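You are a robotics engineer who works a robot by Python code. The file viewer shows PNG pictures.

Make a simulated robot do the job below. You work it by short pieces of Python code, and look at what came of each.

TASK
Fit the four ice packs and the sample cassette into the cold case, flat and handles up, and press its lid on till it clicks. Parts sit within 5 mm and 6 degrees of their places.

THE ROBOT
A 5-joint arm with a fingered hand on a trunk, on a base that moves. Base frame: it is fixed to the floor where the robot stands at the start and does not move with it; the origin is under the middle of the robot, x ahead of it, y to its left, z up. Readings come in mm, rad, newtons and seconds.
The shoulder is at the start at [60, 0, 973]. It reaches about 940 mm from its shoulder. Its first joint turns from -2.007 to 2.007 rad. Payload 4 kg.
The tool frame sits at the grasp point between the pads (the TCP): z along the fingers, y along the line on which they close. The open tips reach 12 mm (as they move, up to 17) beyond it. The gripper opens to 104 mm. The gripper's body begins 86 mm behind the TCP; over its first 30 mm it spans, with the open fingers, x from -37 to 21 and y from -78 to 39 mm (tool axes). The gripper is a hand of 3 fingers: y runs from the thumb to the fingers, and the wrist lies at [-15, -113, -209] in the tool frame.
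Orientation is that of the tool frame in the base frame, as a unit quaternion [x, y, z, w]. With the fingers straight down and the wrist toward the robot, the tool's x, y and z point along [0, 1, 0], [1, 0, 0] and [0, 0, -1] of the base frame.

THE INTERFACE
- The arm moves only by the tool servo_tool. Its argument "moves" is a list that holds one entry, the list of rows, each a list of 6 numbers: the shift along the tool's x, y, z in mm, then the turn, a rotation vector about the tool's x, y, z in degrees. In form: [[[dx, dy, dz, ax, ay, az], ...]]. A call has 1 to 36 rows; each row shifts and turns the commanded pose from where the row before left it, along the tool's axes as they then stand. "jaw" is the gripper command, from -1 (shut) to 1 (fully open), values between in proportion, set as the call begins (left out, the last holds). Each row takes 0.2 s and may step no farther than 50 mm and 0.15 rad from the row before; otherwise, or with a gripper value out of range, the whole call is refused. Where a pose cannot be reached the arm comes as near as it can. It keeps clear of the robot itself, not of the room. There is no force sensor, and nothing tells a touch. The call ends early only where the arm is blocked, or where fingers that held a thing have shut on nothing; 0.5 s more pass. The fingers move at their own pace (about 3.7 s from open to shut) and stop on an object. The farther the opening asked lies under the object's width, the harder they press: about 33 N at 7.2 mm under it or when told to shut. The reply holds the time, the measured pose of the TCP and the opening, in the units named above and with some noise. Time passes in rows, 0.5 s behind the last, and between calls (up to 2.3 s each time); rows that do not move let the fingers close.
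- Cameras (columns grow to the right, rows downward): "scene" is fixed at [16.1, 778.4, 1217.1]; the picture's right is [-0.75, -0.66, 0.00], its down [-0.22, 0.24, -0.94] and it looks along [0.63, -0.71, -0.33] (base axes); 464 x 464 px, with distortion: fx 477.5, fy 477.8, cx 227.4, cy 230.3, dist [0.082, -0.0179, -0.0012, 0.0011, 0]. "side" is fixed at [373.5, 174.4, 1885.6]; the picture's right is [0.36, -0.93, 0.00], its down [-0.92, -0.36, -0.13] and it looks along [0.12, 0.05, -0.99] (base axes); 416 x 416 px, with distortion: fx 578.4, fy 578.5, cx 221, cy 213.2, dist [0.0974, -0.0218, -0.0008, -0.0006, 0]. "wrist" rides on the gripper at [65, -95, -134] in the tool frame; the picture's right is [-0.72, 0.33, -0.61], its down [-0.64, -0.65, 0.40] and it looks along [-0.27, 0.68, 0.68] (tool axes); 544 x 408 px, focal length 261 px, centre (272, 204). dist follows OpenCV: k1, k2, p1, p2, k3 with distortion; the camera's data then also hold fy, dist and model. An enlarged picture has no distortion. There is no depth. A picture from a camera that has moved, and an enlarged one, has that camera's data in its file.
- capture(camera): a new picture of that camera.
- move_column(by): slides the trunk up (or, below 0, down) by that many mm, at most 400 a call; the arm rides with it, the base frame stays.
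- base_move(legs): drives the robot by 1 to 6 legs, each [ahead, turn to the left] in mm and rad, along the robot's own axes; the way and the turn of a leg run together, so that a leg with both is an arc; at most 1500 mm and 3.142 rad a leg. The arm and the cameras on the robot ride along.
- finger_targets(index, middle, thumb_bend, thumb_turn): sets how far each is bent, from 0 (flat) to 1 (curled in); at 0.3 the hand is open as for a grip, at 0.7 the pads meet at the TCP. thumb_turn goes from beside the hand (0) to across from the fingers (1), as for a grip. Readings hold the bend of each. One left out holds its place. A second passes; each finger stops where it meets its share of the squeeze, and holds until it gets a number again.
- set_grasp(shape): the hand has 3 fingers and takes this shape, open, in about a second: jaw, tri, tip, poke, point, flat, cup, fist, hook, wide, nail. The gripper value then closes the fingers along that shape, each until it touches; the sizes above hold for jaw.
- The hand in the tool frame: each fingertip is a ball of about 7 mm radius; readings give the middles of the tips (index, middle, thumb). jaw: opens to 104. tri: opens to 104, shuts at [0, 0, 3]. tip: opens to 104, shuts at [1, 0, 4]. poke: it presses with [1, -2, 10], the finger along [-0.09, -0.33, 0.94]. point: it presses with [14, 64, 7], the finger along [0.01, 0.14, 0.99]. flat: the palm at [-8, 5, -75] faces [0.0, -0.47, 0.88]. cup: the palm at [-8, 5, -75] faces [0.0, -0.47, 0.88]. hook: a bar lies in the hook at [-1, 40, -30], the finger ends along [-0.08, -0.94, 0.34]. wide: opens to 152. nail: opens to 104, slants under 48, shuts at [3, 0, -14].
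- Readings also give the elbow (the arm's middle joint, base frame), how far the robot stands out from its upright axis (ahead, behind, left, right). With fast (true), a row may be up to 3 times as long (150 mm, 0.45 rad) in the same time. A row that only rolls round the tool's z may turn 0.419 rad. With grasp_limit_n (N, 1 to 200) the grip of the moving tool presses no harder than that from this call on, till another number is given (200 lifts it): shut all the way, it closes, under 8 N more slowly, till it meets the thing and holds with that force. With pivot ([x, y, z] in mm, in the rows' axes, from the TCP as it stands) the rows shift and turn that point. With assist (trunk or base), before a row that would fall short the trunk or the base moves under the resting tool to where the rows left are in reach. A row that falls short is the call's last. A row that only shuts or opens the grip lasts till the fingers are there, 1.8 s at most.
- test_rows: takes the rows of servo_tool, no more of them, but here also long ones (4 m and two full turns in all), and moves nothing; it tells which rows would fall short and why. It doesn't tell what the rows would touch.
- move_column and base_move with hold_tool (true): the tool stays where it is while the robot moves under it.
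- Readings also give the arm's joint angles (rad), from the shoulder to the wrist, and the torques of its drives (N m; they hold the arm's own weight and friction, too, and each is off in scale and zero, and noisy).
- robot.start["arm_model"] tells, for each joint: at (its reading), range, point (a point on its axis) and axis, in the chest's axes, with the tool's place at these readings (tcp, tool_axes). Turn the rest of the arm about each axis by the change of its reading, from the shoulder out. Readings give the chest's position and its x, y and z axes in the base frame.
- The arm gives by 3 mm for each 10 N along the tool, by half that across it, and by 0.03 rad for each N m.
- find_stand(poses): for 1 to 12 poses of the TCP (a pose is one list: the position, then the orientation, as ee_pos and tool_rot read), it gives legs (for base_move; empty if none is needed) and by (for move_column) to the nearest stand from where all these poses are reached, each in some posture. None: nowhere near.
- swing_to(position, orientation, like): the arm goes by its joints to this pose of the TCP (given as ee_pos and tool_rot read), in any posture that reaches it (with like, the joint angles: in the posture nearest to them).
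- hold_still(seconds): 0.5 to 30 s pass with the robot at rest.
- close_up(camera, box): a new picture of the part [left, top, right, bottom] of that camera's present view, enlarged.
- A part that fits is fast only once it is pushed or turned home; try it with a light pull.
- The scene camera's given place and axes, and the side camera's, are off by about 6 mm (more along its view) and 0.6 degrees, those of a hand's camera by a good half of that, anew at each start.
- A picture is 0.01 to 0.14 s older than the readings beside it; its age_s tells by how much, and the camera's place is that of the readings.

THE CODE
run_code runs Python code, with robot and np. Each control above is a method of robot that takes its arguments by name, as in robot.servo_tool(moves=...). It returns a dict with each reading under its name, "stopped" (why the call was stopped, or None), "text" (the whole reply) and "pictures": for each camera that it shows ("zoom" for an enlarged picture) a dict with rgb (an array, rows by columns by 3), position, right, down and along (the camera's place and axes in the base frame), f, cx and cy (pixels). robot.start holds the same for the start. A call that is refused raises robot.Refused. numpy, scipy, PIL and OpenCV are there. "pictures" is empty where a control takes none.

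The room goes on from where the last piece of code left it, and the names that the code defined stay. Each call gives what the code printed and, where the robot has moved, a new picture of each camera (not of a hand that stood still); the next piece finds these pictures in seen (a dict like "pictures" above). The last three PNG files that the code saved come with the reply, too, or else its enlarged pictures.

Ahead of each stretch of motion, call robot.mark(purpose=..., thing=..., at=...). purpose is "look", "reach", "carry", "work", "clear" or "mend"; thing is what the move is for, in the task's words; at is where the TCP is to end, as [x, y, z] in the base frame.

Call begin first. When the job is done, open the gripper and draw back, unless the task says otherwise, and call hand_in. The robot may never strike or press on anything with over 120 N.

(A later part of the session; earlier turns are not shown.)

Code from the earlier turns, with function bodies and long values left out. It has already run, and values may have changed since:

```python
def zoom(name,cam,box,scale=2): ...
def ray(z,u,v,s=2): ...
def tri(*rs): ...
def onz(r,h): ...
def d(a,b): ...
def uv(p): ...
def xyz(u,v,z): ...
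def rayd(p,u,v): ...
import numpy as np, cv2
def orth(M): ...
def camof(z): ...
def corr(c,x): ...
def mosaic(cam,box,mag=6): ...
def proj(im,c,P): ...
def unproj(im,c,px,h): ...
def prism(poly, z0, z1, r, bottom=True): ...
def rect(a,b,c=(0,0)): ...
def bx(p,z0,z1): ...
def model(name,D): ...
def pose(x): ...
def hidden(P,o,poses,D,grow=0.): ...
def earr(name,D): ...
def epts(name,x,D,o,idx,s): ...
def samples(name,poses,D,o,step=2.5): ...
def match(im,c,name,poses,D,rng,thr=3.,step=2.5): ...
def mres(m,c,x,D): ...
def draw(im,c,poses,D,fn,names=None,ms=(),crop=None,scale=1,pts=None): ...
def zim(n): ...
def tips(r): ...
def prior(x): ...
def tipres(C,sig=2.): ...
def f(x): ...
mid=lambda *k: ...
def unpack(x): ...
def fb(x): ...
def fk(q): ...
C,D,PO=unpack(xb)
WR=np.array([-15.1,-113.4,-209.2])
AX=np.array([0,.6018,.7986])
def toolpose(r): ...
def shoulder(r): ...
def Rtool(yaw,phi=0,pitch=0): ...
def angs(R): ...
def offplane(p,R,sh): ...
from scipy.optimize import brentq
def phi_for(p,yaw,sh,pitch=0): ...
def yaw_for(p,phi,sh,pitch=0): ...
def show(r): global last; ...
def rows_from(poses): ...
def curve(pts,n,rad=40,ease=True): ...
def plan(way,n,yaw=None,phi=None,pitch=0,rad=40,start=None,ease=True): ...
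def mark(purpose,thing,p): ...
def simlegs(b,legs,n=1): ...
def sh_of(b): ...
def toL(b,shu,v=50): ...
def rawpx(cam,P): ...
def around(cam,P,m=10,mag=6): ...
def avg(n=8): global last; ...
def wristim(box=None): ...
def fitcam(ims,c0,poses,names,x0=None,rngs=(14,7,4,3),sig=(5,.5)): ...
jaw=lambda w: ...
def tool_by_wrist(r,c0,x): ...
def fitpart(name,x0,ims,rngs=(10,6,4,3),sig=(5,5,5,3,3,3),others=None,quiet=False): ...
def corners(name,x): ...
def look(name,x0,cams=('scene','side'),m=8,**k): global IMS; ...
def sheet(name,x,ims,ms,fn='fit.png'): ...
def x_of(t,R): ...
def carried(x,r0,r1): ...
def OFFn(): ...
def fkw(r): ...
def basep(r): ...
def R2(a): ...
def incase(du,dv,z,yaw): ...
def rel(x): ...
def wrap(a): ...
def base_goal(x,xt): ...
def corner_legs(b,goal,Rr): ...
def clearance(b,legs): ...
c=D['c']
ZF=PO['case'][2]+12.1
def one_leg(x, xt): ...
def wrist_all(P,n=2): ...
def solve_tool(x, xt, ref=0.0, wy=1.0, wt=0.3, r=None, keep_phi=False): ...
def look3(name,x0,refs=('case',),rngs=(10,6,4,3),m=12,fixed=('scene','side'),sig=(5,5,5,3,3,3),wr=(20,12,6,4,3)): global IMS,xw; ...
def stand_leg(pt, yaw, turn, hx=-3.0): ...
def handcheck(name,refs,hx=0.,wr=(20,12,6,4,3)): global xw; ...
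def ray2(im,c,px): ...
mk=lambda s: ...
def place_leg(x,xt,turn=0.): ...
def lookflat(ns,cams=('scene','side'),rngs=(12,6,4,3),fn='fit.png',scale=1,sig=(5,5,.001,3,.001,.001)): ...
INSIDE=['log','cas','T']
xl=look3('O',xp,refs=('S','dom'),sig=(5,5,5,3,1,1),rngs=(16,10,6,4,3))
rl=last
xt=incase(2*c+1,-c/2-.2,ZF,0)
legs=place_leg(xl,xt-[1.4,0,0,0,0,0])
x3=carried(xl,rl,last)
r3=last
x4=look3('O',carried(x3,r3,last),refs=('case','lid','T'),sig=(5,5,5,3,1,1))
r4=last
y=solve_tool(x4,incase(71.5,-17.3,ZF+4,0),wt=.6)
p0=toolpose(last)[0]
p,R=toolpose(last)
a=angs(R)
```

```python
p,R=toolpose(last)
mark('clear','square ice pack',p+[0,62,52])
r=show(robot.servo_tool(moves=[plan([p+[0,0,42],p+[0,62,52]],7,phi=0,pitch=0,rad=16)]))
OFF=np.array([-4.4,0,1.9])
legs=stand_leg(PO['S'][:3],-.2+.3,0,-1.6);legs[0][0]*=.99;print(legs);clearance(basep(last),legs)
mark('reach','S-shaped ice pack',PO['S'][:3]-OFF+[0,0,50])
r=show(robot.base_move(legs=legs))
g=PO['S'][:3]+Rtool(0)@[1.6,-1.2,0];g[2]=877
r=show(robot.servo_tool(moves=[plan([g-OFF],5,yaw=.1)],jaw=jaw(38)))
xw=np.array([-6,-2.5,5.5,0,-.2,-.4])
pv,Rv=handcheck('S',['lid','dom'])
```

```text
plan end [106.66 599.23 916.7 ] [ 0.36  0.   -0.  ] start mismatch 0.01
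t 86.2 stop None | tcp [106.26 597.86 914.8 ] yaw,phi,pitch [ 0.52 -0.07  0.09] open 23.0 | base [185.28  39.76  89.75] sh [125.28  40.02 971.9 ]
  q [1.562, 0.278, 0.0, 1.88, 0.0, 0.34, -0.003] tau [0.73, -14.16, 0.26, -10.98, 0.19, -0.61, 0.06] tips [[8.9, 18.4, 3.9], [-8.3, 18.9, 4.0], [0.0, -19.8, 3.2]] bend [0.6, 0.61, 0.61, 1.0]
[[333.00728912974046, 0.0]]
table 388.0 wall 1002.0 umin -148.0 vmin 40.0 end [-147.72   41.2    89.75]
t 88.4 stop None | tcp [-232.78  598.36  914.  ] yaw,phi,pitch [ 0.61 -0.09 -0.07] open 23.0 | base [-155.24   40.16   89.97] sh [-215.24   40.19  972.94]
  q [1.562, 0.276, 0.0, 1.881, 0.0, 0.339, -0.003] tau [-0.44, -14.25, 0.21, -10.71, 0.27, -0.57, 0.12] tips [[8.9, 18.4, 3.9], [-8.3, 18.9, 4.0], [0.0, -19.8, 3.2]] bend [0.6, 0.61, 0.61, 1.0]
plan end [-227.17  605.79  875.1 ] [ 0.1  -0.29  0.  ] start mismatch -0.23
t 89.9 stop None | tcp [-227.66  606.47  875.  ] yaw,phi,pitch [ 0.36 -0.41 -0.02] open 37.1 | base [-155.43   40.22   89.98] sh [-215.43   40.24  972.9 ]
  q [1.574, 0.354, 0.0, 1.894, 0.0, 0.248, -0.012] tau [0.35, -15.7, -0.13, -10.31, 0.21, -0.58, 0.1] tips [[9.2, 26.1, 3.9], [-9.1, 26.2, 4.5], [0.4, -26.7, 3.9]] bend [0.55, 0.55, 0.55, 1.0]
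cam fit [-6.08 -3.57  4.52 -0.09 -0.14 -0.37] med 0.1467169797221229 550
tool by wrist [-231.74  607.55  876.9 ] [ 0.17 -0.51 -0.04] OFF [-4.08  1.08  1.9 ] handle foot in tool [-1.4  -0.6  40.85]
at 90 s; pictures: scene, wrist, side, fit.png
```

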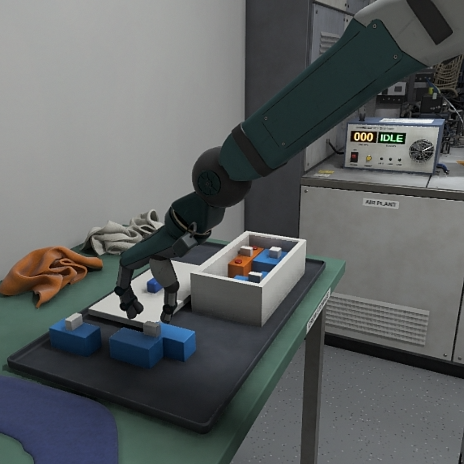

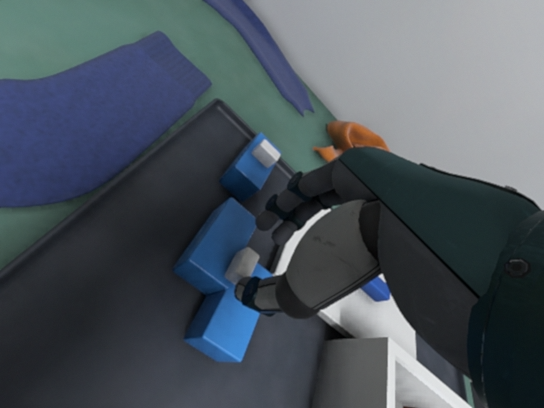

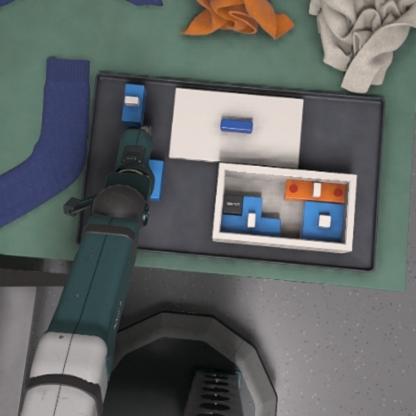

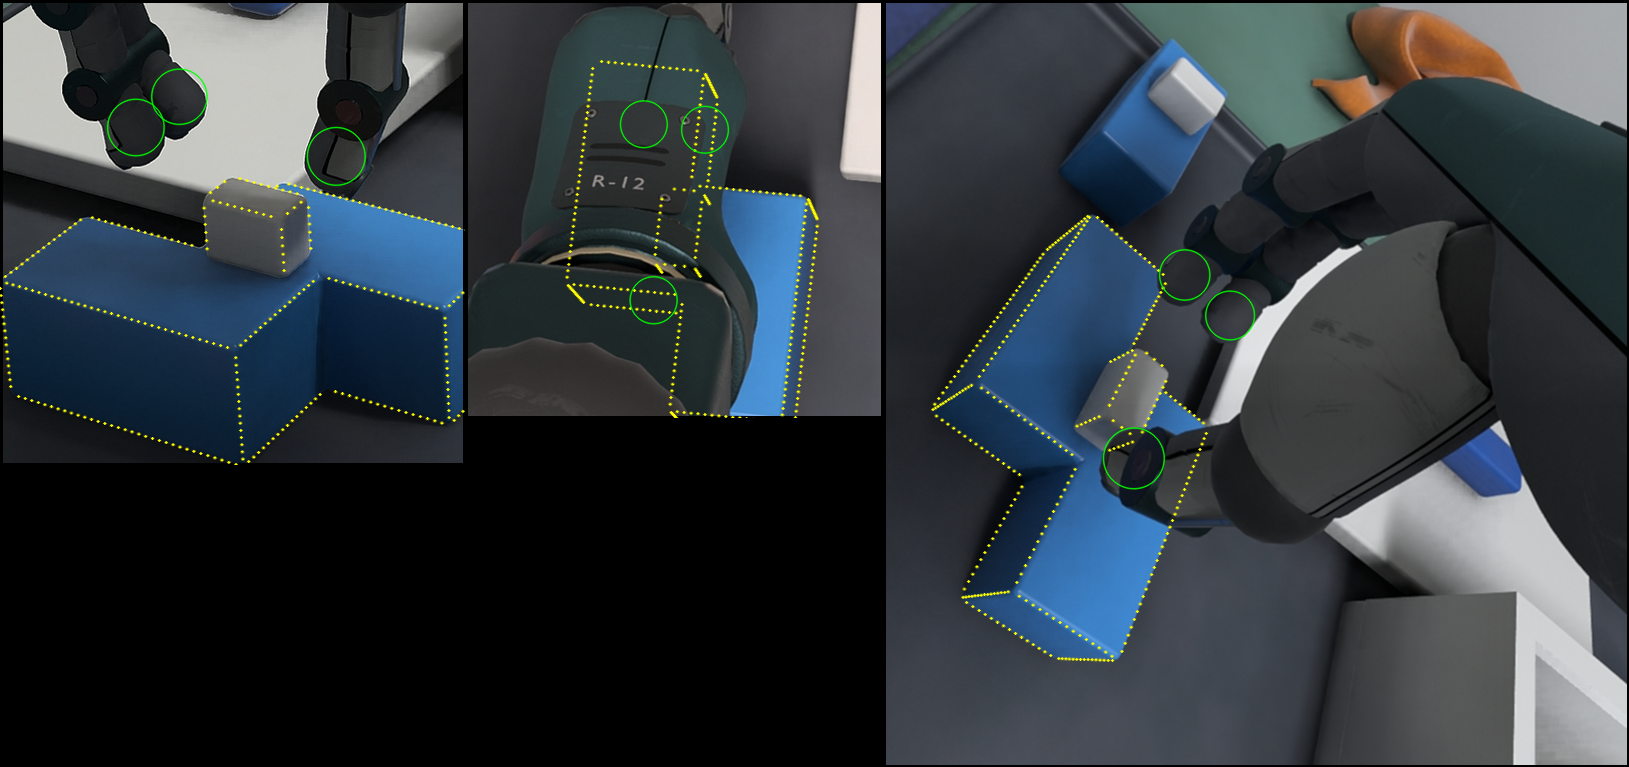

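```python
p,R=toolpose(last);a=angs(R);g=p+Rv@[.3,-1.6,23.7]
mark('reach','S-shaped ice pack',g)
r=show(robot.servo_tool(moves=[plan([g],4,phi=a[1],pitch=a[2])]))
r=show(robot.servo_tool(moves=[[[0]*6]],jaw=-1,grasp_limit_n=15));rg=last
assert 17<r['opening']<26
p,R=toolpose(last)
xt=incase(0,0,ZF,0)
mark('carry','S-shaped ice pack',xt[:3]+[0,0,50])
r=show(robot.servo_tool(moves=[plan([p+[0,0,60],p+[0,-50,96]],8,phi=angs(R)[1],pitch=angs(R)[2],rad=25)]))
xp=carried(PO['S'],rg,last);print(xp)
xl=look3('S',xp,refs=('lid','dom'),sig=(5,5,5,3,1,1),rngs=(16,10,6,4,3));rl=last
IM=lookflat(['case','T','cas','O'],fn='m1.png')
```

```text
plan end [-227.74  604.89  851.3 ] [ 0.31 -0.41 -0.02] start mismatch -0.06
t 91.1 stop None | tcp [-227.53  602.9   852.  ] yaw,phi,pitch [ 0.36 -0.41 -0.02] open 37.2 | base [-155.48   40.03   89.98] sh [-215.49   40.05  972.9 ]
  q [1.573, 0.387, 0.0, 1.925, 0.0, 0.183, -0.012] tau [0.19, -15.05, -0.04, -10.43, 0.22, -0.59, 0.12] tips [[9.2, 26.1, 3.9], [-9.1, 26.2, 4.5], [0.4, -26.7, 3.9]] bend [0.55, 0.55, 0.55, 1.0]
t 92.8 stop None | tcp [-227.99  603.13  851.5 ] yaw,phi,pitch [ 0.36 -0.41 -0.02] open 18.2 | base [-155.55   40.15   89.98] sh [-215.55   40.17  972.89]
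  q [1.573, 0.387, 0.0, 1.925, 0.0, 0.183, -0.012] tau [0.76, -16.3, -0.16, -10.51, 0.26, -0.58, 0.09] tips [[7.6, 10.1, 2.8], [-9.2, 14.9, 4.5], [1.7, -15.2, 1.9]] bend [0.69, 0.63, 0.62, 1.0]
plan end [-227.99  553.13  947.5 ] [ 0.3  -0.41 -0.02] start mismatch -0.04
t 94.7 stop None | tcp [-229.2   555.44  948.1 ] yaw,phi,pitch [ 0.36 -0.25 -0.05] open 16.8 | base [-155.55   40.15   89.98] sh [-215.55   40.17  972.9 ]
  q [1.571, 0.115, 0.0, 1.988, 0.0, 0.391, -0.01] tau [0.19, -12.15, -0.07, -12.13, 0.25, -0.66, 0.13] tips [[8.2, 9.1, 2.5], [-9.2, 16.9, 3.6], [-0.7, -15.9, 1.9]] bend [0.7, 0.62, 0.63, 1.0]
[-231.33  559.31  899.21   -0.2     0.02    0.16]
cam fit [-8.9  -2.2   7.81 -0.61  0.08 -0.97] med 0.16596787292501236 262
fit S [-232.23  555.67  901.04   -7.51   -2.38    1.39] sd [0.04 0.04 0.04 0.05 0.06 0.09] med 0.3 [282, 29, 315]
rel [-263.79    1.33   98.42   -7.66   -2.38    1.39] top [-262.97    2.72]
case [ 31.55 555.04 802.62   0.14  -0.     0.  ] moved [-0.01 -0.   -0.   -0.01]
T [-24.07 526.79 814.72   0.49   0.    -0.  ] rel [-55.7  -28.11  12.1    0.34   0.    -0.  ] [50, 168]
cas [ 87.02 592.78 814.72 179.87  -0.    -0.  ] rel [ 55.56  37.61  12.1  179.72  -0.    -0.  ] [139, 195]
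O [104.92 537.52 814.72  -0.18   0.    -0.  ] rel [ 73.32 -17.7   12.1   -0.32   0.    -0.  ] [109, 153]
at 95 s; pictures: scene, wrist, side, fit.png, m1.png
```

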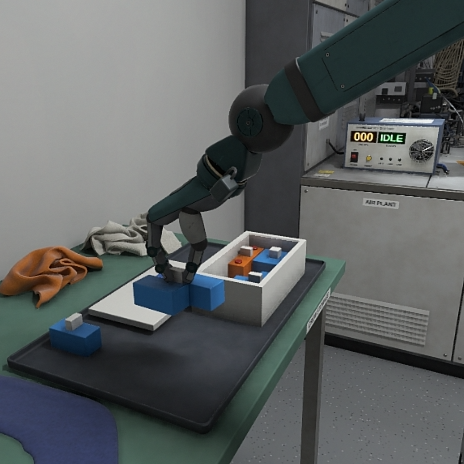

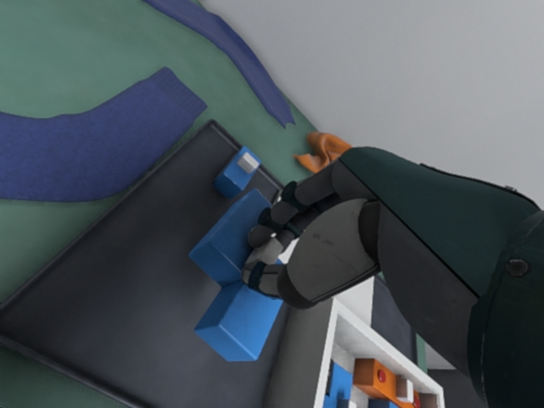

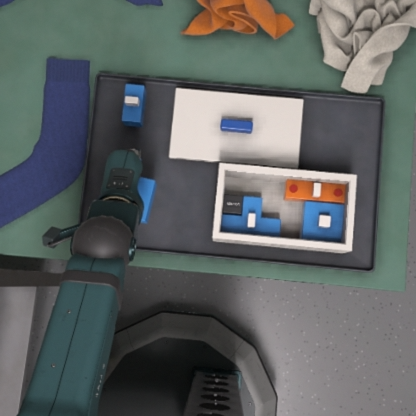

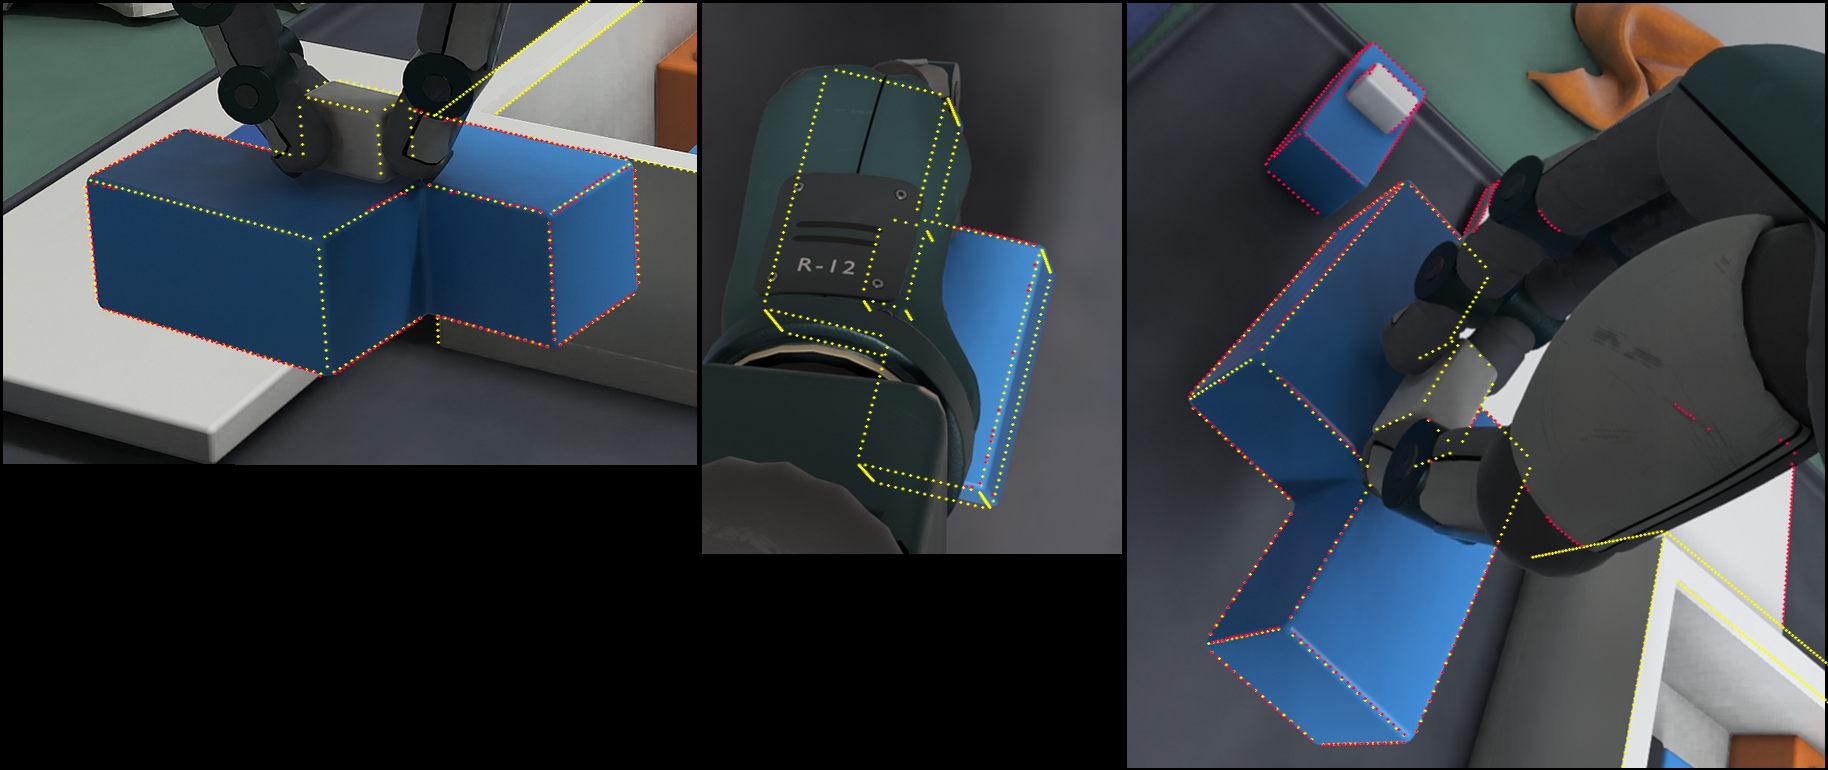

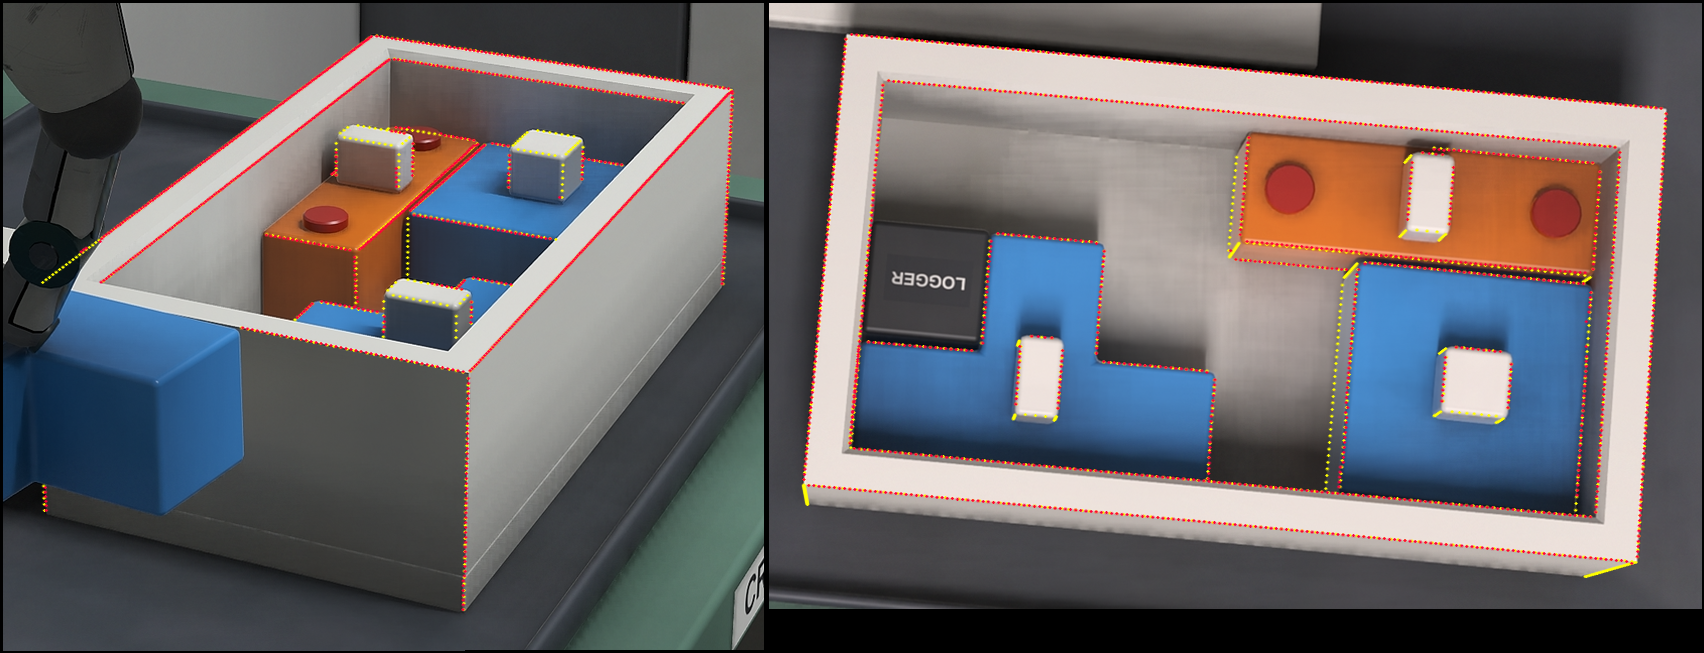

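```python
r=show(robot.hold_still(seconds=1.))
xl2=look3('S',xl,refs=('lid','dom','case'),sig=(5,5,5,3,1,1),rngs=(10,6,4,3));print(xl2-xl)
```

```text
t 95.7 stop None | tcp [-229.31  555.79  947.8 ] yaw,phi,pitch [ 0.36 -0.32  0.05] open 17.6 | base [-155.55   40.15   89.98] sh [-215.55   40.17  972.9 ]
  q [1.571, 0.117, 0.0, 1.988, 0.0, 0.391, -0.01] tau [0.65, -12.58, -0.03, -11.98, 0.21, -0.69, 0.13] tips [[8.2, 9.1, 2.5], [-9.2, 16.9, 3.6], [-0.7, -15.9, 1.9]] bend [0.7, 0.62, 0.62, 1.0]
cam fit [-6.59 -2.12  5.18 -0.4  -0.11 -0.35] med 0.13321748316768198 529
fit S [-230.56  556.03  900.32   -5.48   -3.25    1.14] sd [0.03 0.04 0.03 0.05 0.05 0.08] med 0.15 [297, 117, 311]
rel [-262.11    1.65   97.7    -5.62   -3.25    1.14] top [-261.44    3.55]
[ 1.67  0.36 -0.72  2.03 -0.87 -0.25]
at 96 s; pictures: scene, wrist, side, fit.png
```

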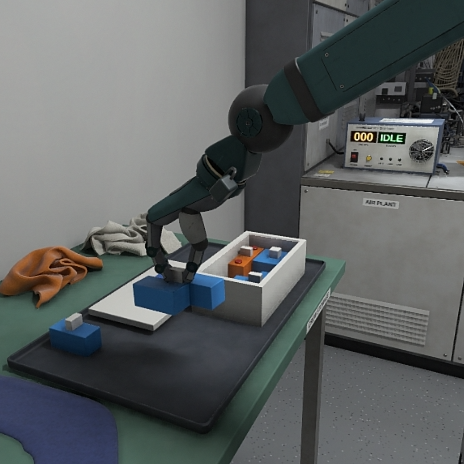

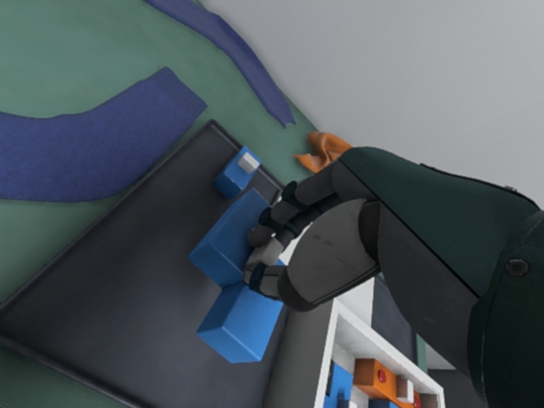

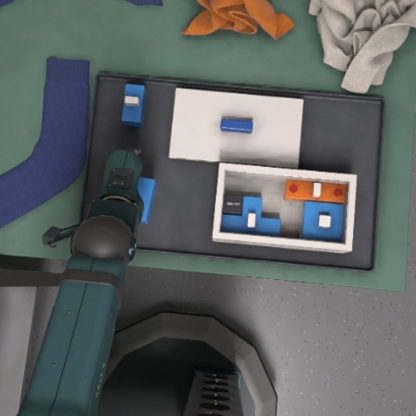

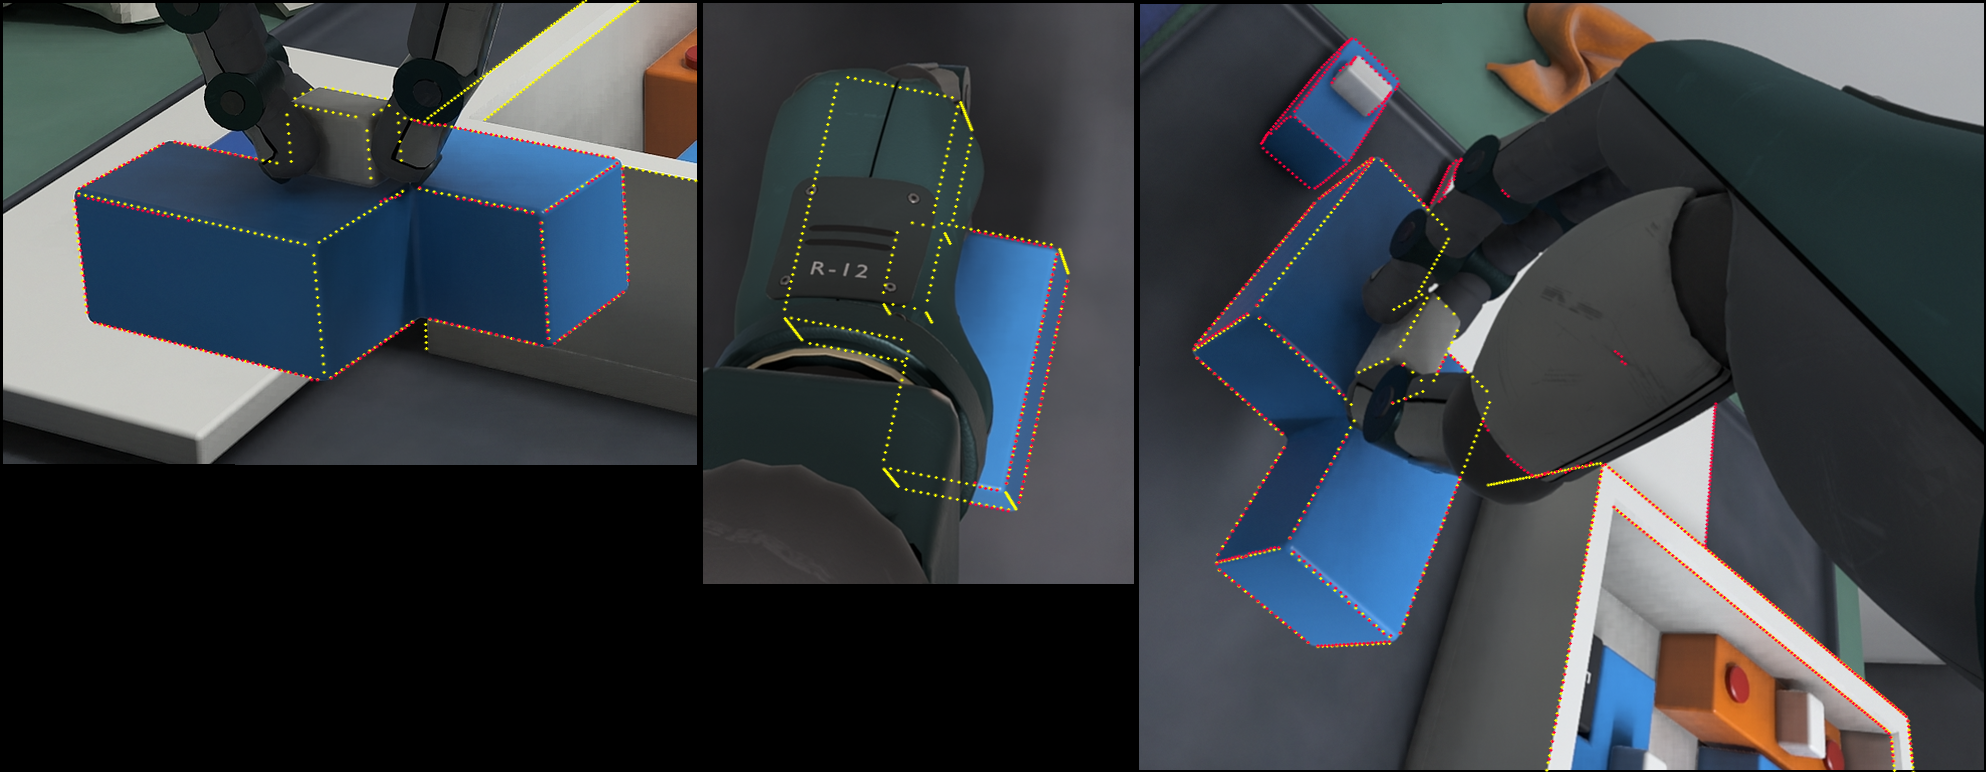

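```python
def place_leg2(x,xt,turn=0.,level=1.):
    p0,R0=toolpose(last);sh=shoulder(last);a0=angs(R0);R0=Rtool(yaw_for(p0,a0[1],sh,a0[2]),a0[1],a0[2])
    x=np.array(x);x[4:]*=level;t,R=pose(x);tt,Rt=pose(xt);M=Rt@R.T;p1=tt-OFF+M@(p0+OFF-t);R1=M@R0
    w=(p1+R1@WR)[:2];a=(R1@AX)[:2];b=basep(last);th=np.radians(turn)
    def f(s): q=sh_of(simlegs(b,[[s,th]])[-1])-w;return a[0]*q[1]-a[1]*q[0]
    s=brentq(f,-900,900);print('leg',round(s,1),'tool',angs(R1));return [[float(s),float(th)]]
xt=incase(0,0,ZF,0)
legs=place_leg2(xl2,xt);legs[0][0]+=70
mark('carry','S-shaped ice pack',xt[:3]+[0,0,50])
r0=last;r=show(robot.base_move(legs=legs))
OFF=np.array([-3.5,0,2.]);xw=np.array([-4.8,-2.6,5.5,-.2,-.15,-.4])
x2=look3('S',carried(xl2,r0,last),refs=('lid','case'),sig=(5,5,5,3,1,1),rngs=(16,10,6,4,3));r2=last
legs=place_leg2(x2,xt)
```

```text
leg -298.4 tool [ 5.97 -1.48 -3.2 ]
t 97.6 stop None | tcp [  0.99 556.11 947.4 ] yaw,phi,pitch [ 0.36 -0.16  0.02] open 17.5 | base [74.13 40.85 89.88] sh [ 14.13  40.98 972.12]
  q [1.571, 0.117, 0.0, 1.988, 0.0, 0.391, -0.01] tau [0.35, -12.7, 0.06, -11.71, 0.23, -0.72, 0.11] tips [[8.2, 9.1, 2.5], [-9.2, 16.9, 3.6], [0.3, -14.8, 1.6]] bend [0.69, 0.63, 0.62, 1.0]
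cam fit [-5.59 -4.21  5.26 -0.26 -0.21 -0.43] med 0.13861680864408502 664
fit S [  1.5  556.04 900.19  -6.61  -2.4   -0.99] sd [0.06 0.04 0.04 0.08 0.06 0.1 ] med 0.13 [323, 71, 269]
rel [-30.06   1.08  97.57  -6.76  -2.4   -0.99] top [-30.63   2.49]
leg -104.1 tool [ 6.75  0.83 -2.38]
at 98 s; pictures: scene, wrist, side, fit.png
```

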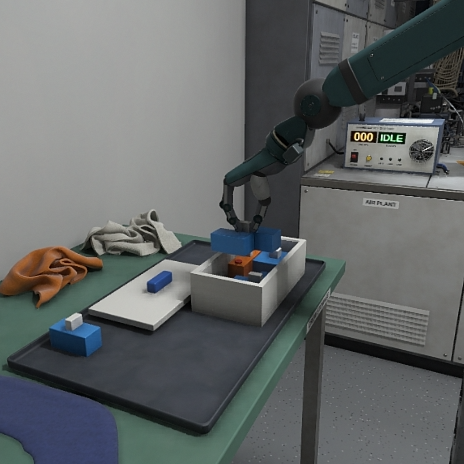

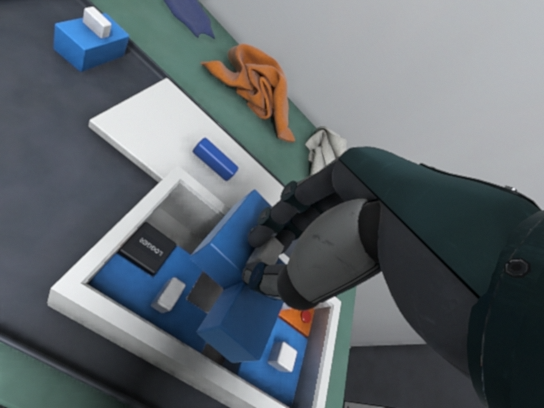

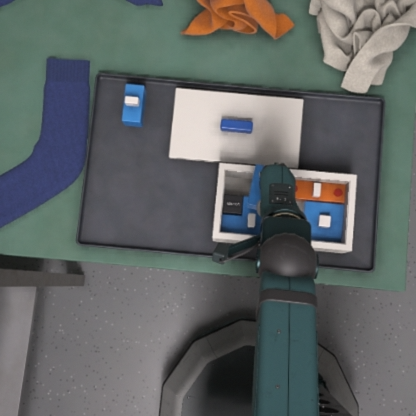

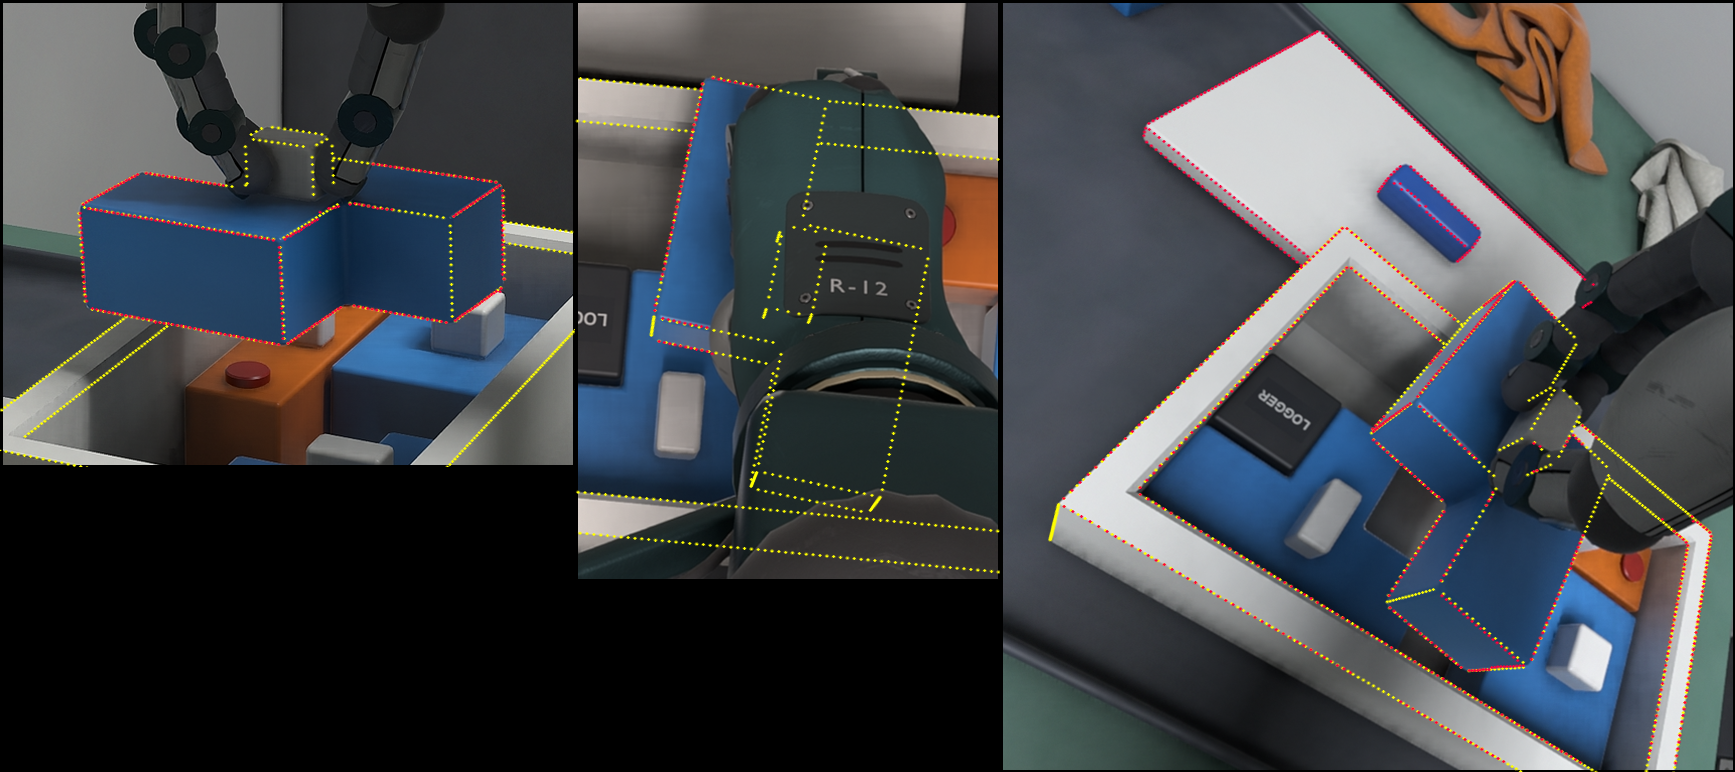

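```python
xa=x2.copy();xa[5]=-.5
legs=place_leg2(xa,xt,turn=6.)
mark('carry','S-shaped ice pack',xt[:3]+[0,0,50])
r=show(robot.base_move(legs=legs))
x3=carried(x2,r2,last);r3=last
y=solve_tool(x3,incase(0,0,PO['case'][2]+D['H']+5,0),wt=.6);p=y[:3]
r=show(robot.servo_tool(moves=[plan([p],4,phi=y[3],pitch=y[4])]))
x4=look3('S',carried(x3,r3,last),refs=('case','lid','T'),sig=(5,5,5,3,1,1),rngs=(16,10,6,4,3));r4=last
```

```text
leg -97.7 tool [ 6.76  0.34 -2.38]
t 99.0 stop None | tcp [ 44.98 549.19 948.3 ] yaw,phi,pitch [ 6.27 -0.16  0.03] open 17.5 | base [172.52  45.69  95.78] sh [112.82  39.64 972.41]
  q [1.571, 0.115, 0.0, 1.988, 0.0, 0.393, -0.009] tau [0.59, -12.37, 0.21, -11.88, 0.21, -0.7, 0.12] tips [[9.1, 11.4, 3.7], [-9.2, 16.9, 3.6], [0.3, -14.8, 1.6]] bend [0.69, 0.63, 0.62, 1.0]
solve: tool [ 31.74 552.63 929.15   0.34  -2.38] part rel [-0.   -0.   79.33 -0.12  0.06 -0.47]
plan end [ 31.74 552.63 929.15] [ 6.85  0.34 -2.38] start mismatch -0.14
t 100.2 stop None | tcp [ 31.61 553.   930.3 ] yaw,phi,pitch [ 6.94  0.03 -2.32] open 17.5 | base [172.1   45.7   95.76] sh [112.41  39.68 972.39]
  q [1.546, 0.138, 0.0, 2.033, 0.0, 0.283, 0.003] tau [0.24, -13.03, 0.17, -11.86, 0.25, -0.73, 0.15] tips [[7.3, 10.6, 3.4], [-9.2, 16.9, 3.6], [-1.0, -16.6, 2.2]] bend [0.69, 0.63, 0.62, 1.0]
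cam fit [-4.28 -3.73  4.38 -0.19 -0.16 -0.39] med 0.15539388120479597 818
fit S [ 32.71 555.49 881.25   0.36   0.06  -0.89] sd [0.05 0.04 0.04 0.08 0.08 0.1 ] med 0.13 [332, 130, 291]
rel [ 1.16  0.46 78.64  0.21  0.06 -0.89] top [0.64 0.42]
at 100 s; pictures: scene, wrist, side, fit.png
```

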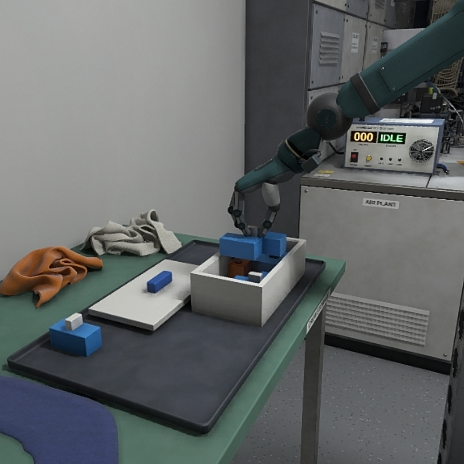

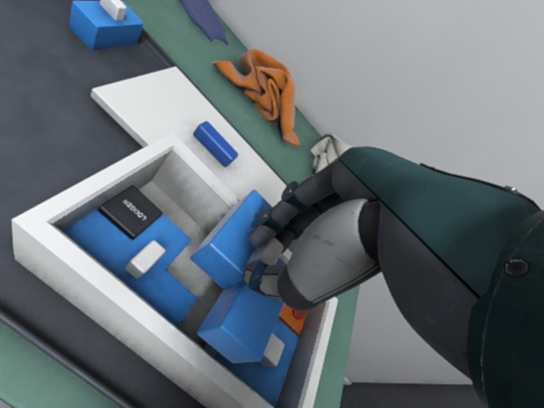

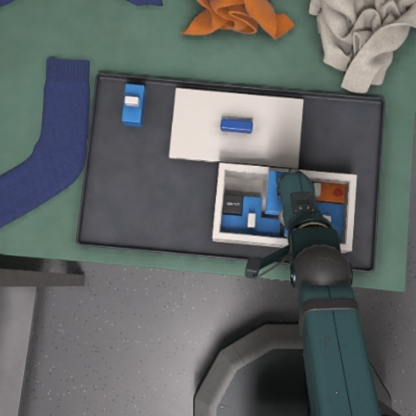

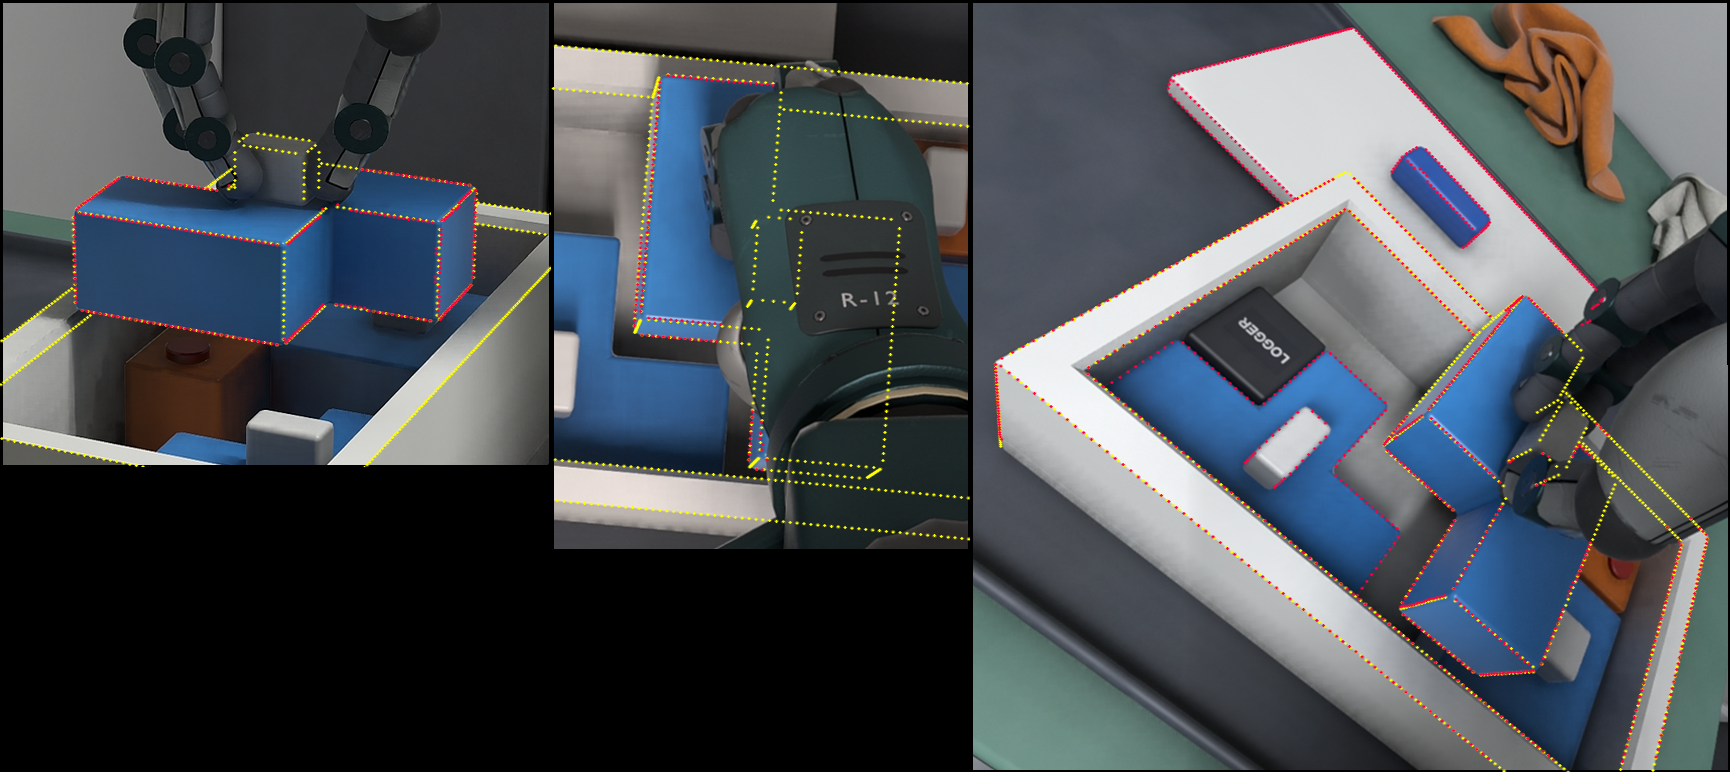

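```python
y=solve_tool(x4,incase(0,0,ZF+D['h']+3,0),wt=.6);p=y[:3];p0=toolpose(last)[0]
mark('carry','S-shaped ice pack',p-[0,0,36.5])
r=show(robot.servo_tool(moves=[plan([np.r_[p[:2],p0[2]-8],p],5,phi=y[3],pitch=y[4],rad=3)]))
x5=look3('S',carried(x4,r4,last),refs=('case','lid','T'),sig=(5,5,5,3,1,1),rngs=(12,8,6,4,3));r5=last
```

```text
solve: tool [ 30.74 552.56 900.24   0.37  -2.37] part rel [-0.   -0.   48.55 -0.14  0.07 -0.54]
plan end [ 30.74 552.56 900.24] [ 6.88  0.37 -2.37] start mismatch 0.3
t 101.4 stop None | tcp [ 31.51 551.57 898.2 ] yaw,phi,pitch [ 6.77  0.38 -2.64] open 17.5 | base [172.2   45.67  95.77] sh [112.5   39.64 972.4 ]
  q [1.546, 0.183, 0.0, 2.08, 0.0, 0.185, 0.012] tau [0.65, -13.41, -0.01, -11.18, 0.21, -0.83, 0.11] tips [[7.3, 10.6, 3.4], [-9.2, 16.9, 3.6], [-1.0, -16.6, 2.2]] bend [0.69, 0.63, 0.62, 1.0]
cam fit [-3.76 -3.99  4.44 -0.14 -0.19 -0.52] med 0.19698418983217902 830
fit S [ 31.67 555.32 849.91  -0.09   0.25  -0.43] sd [0.05 0.05 0.04 0.08 0.09 0.11] med 0.13 [266, 132, 259]
rel [ 0.11  0.28 47.3  -0.24  0.25 -0.43] top [-0.14  0.14]
at 101 s; pictures: scene, wrist, side, fit.png
```

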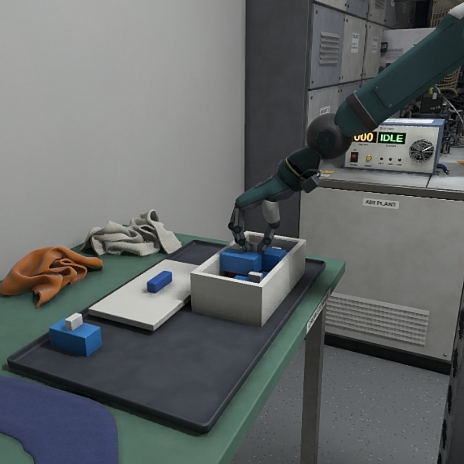

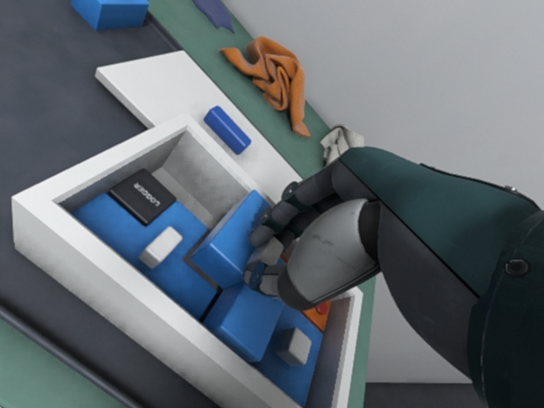

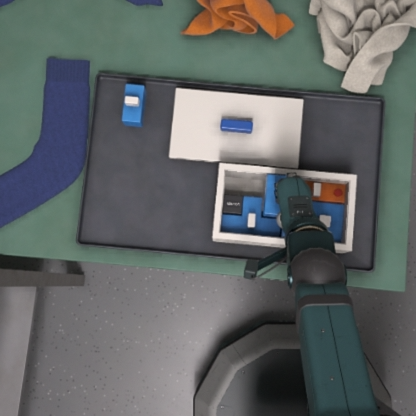

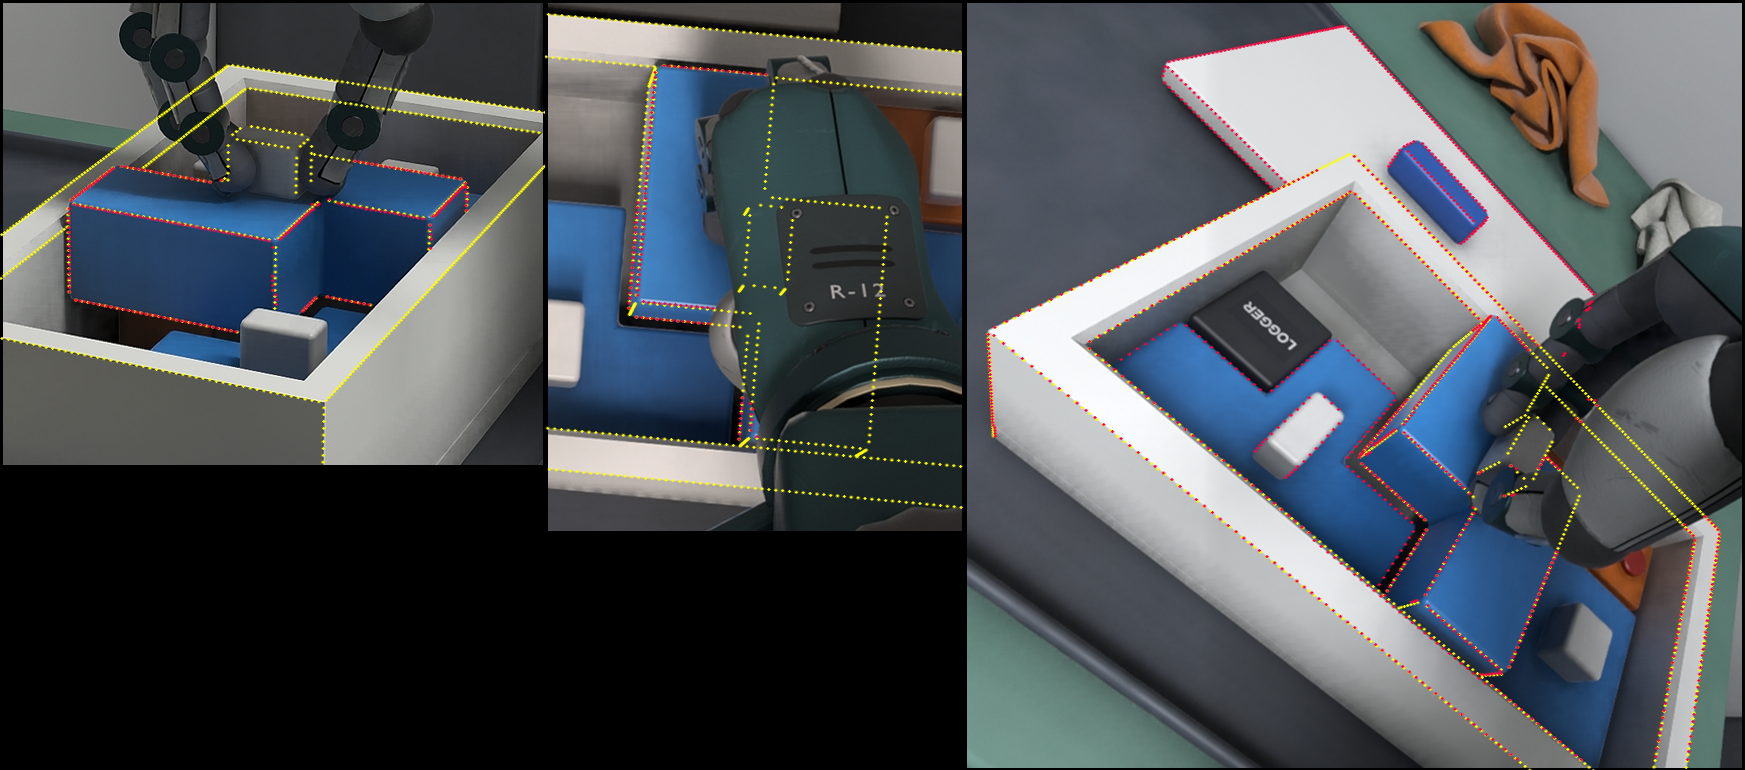

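```python
p,R=toolpose(last);a=angs(R)
mark('carry','S-shaped ice pack',p+[1.2,0,-35.2])
r=show(robot.servo_tool(moves=[plan([p+[0,-.1,-8]],2,phi=a[1],pitch=a[2],ease=False)]))
x6=look3('S',carried(x5,r5,last),refs=('case','lid','T'),sig=(5,5,5,3,1,1),rngs=(12,8,6,4,3));r6=last
q=rel(x6)
if q[2]<41 and abs(q[4])<1.5 and abs(q[5])<2:
    p,R=toolpose(last);a=angs(R)
    r=show(robot.servo_tool(moves=[plan([p+[1.3-q[0],-q[1],12.1-q[2]]],5,phi=a[1],pitch=a[2])]))
    x7=look3('S',carried(x6,r6,last),refs=('case','lid','T'),sig=(5,5,5,3,1,1),rngs=(8,6,4,3))
```

```text
plan end [ 31.51 551.47 890.2 ] [ 6.81  0.38 -2.64] start mismatch 0.03
t 102.3 stop None | tcp [ 29.74 551.55 889.3 ] yaw,phi,pitch [ 6.77  0.54 -2.67] open 17.5 | base [172.2   45.67  95.77] sh [112.5   39.64 972.41]
  q [1.545, 0.195, 0.0, 2.089, 0.0, 0.166, 0.014] tau [0.15, -13.0, 0.08, -11.35, 0.2, -0.69, 0.15] tips [[7.3, 10.6, 3.4], [-9.2, 16.9, 3.6], [-1.0, -16.6, 2.2]] bend [0.69, 0.63, 0.62, 1.0]
cam fit [-5.14 -3.78  5.49 -0.32 -0.22 -0.48] med 0.1632312188217726 846
fit S [ 31.56 554.36 842.5   -0.02   0.43  -0.64] sd [0.05 0.06 0.05 0.09 0.1  0.14] med 0.13 [219, 133, 227]
rel [-0.   -0.67 39.88 -0.17  0.43 -0.64] top [-0.38 -0.92]
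plan end [ 31.04 552.23 861.52] [ 6.63  0.54 -2.67] start mismatch 0.01
t 103.5 stop None | tcp [ 31.76 553.16 862.9 ] yaw,phi,pitch [ 6.52  0.45 -2.73] open 17.5 | base [172.2   45.67  95.77] sh [112.5   39.64 972.4 ]
  q [1.548, 0.25, 0.0, 2.11, 0.0, 0.089, 0.01] tau [0.14, -12.95, 0.09, -9.92, 0.24, -0.73, 0.11] tips [[7.3, 10.6, 3.4], [-9.2, 16.9, 3.6], [-1.0, -16.6, 2.2]] bend [0.69, 0.63, 0.62, 1.0]
cam fit [-4.75 -2.88  4.43 -0.16 -0.27 -0.36] med 0.18907427184917525 814
fit S [ 33.77 555.88 814.41  -1.     0.32  -1.13] sd [0.08 0.14 0.09 0.1  0.18 0.19] med 0.21 [120, 93, 130]
rel [ 2.22  0.84 11.8  -1.14  0.32 -1.13] top [1.56 0.66]
at 104 s; pictures: scene, wrist, side, fit.png
```

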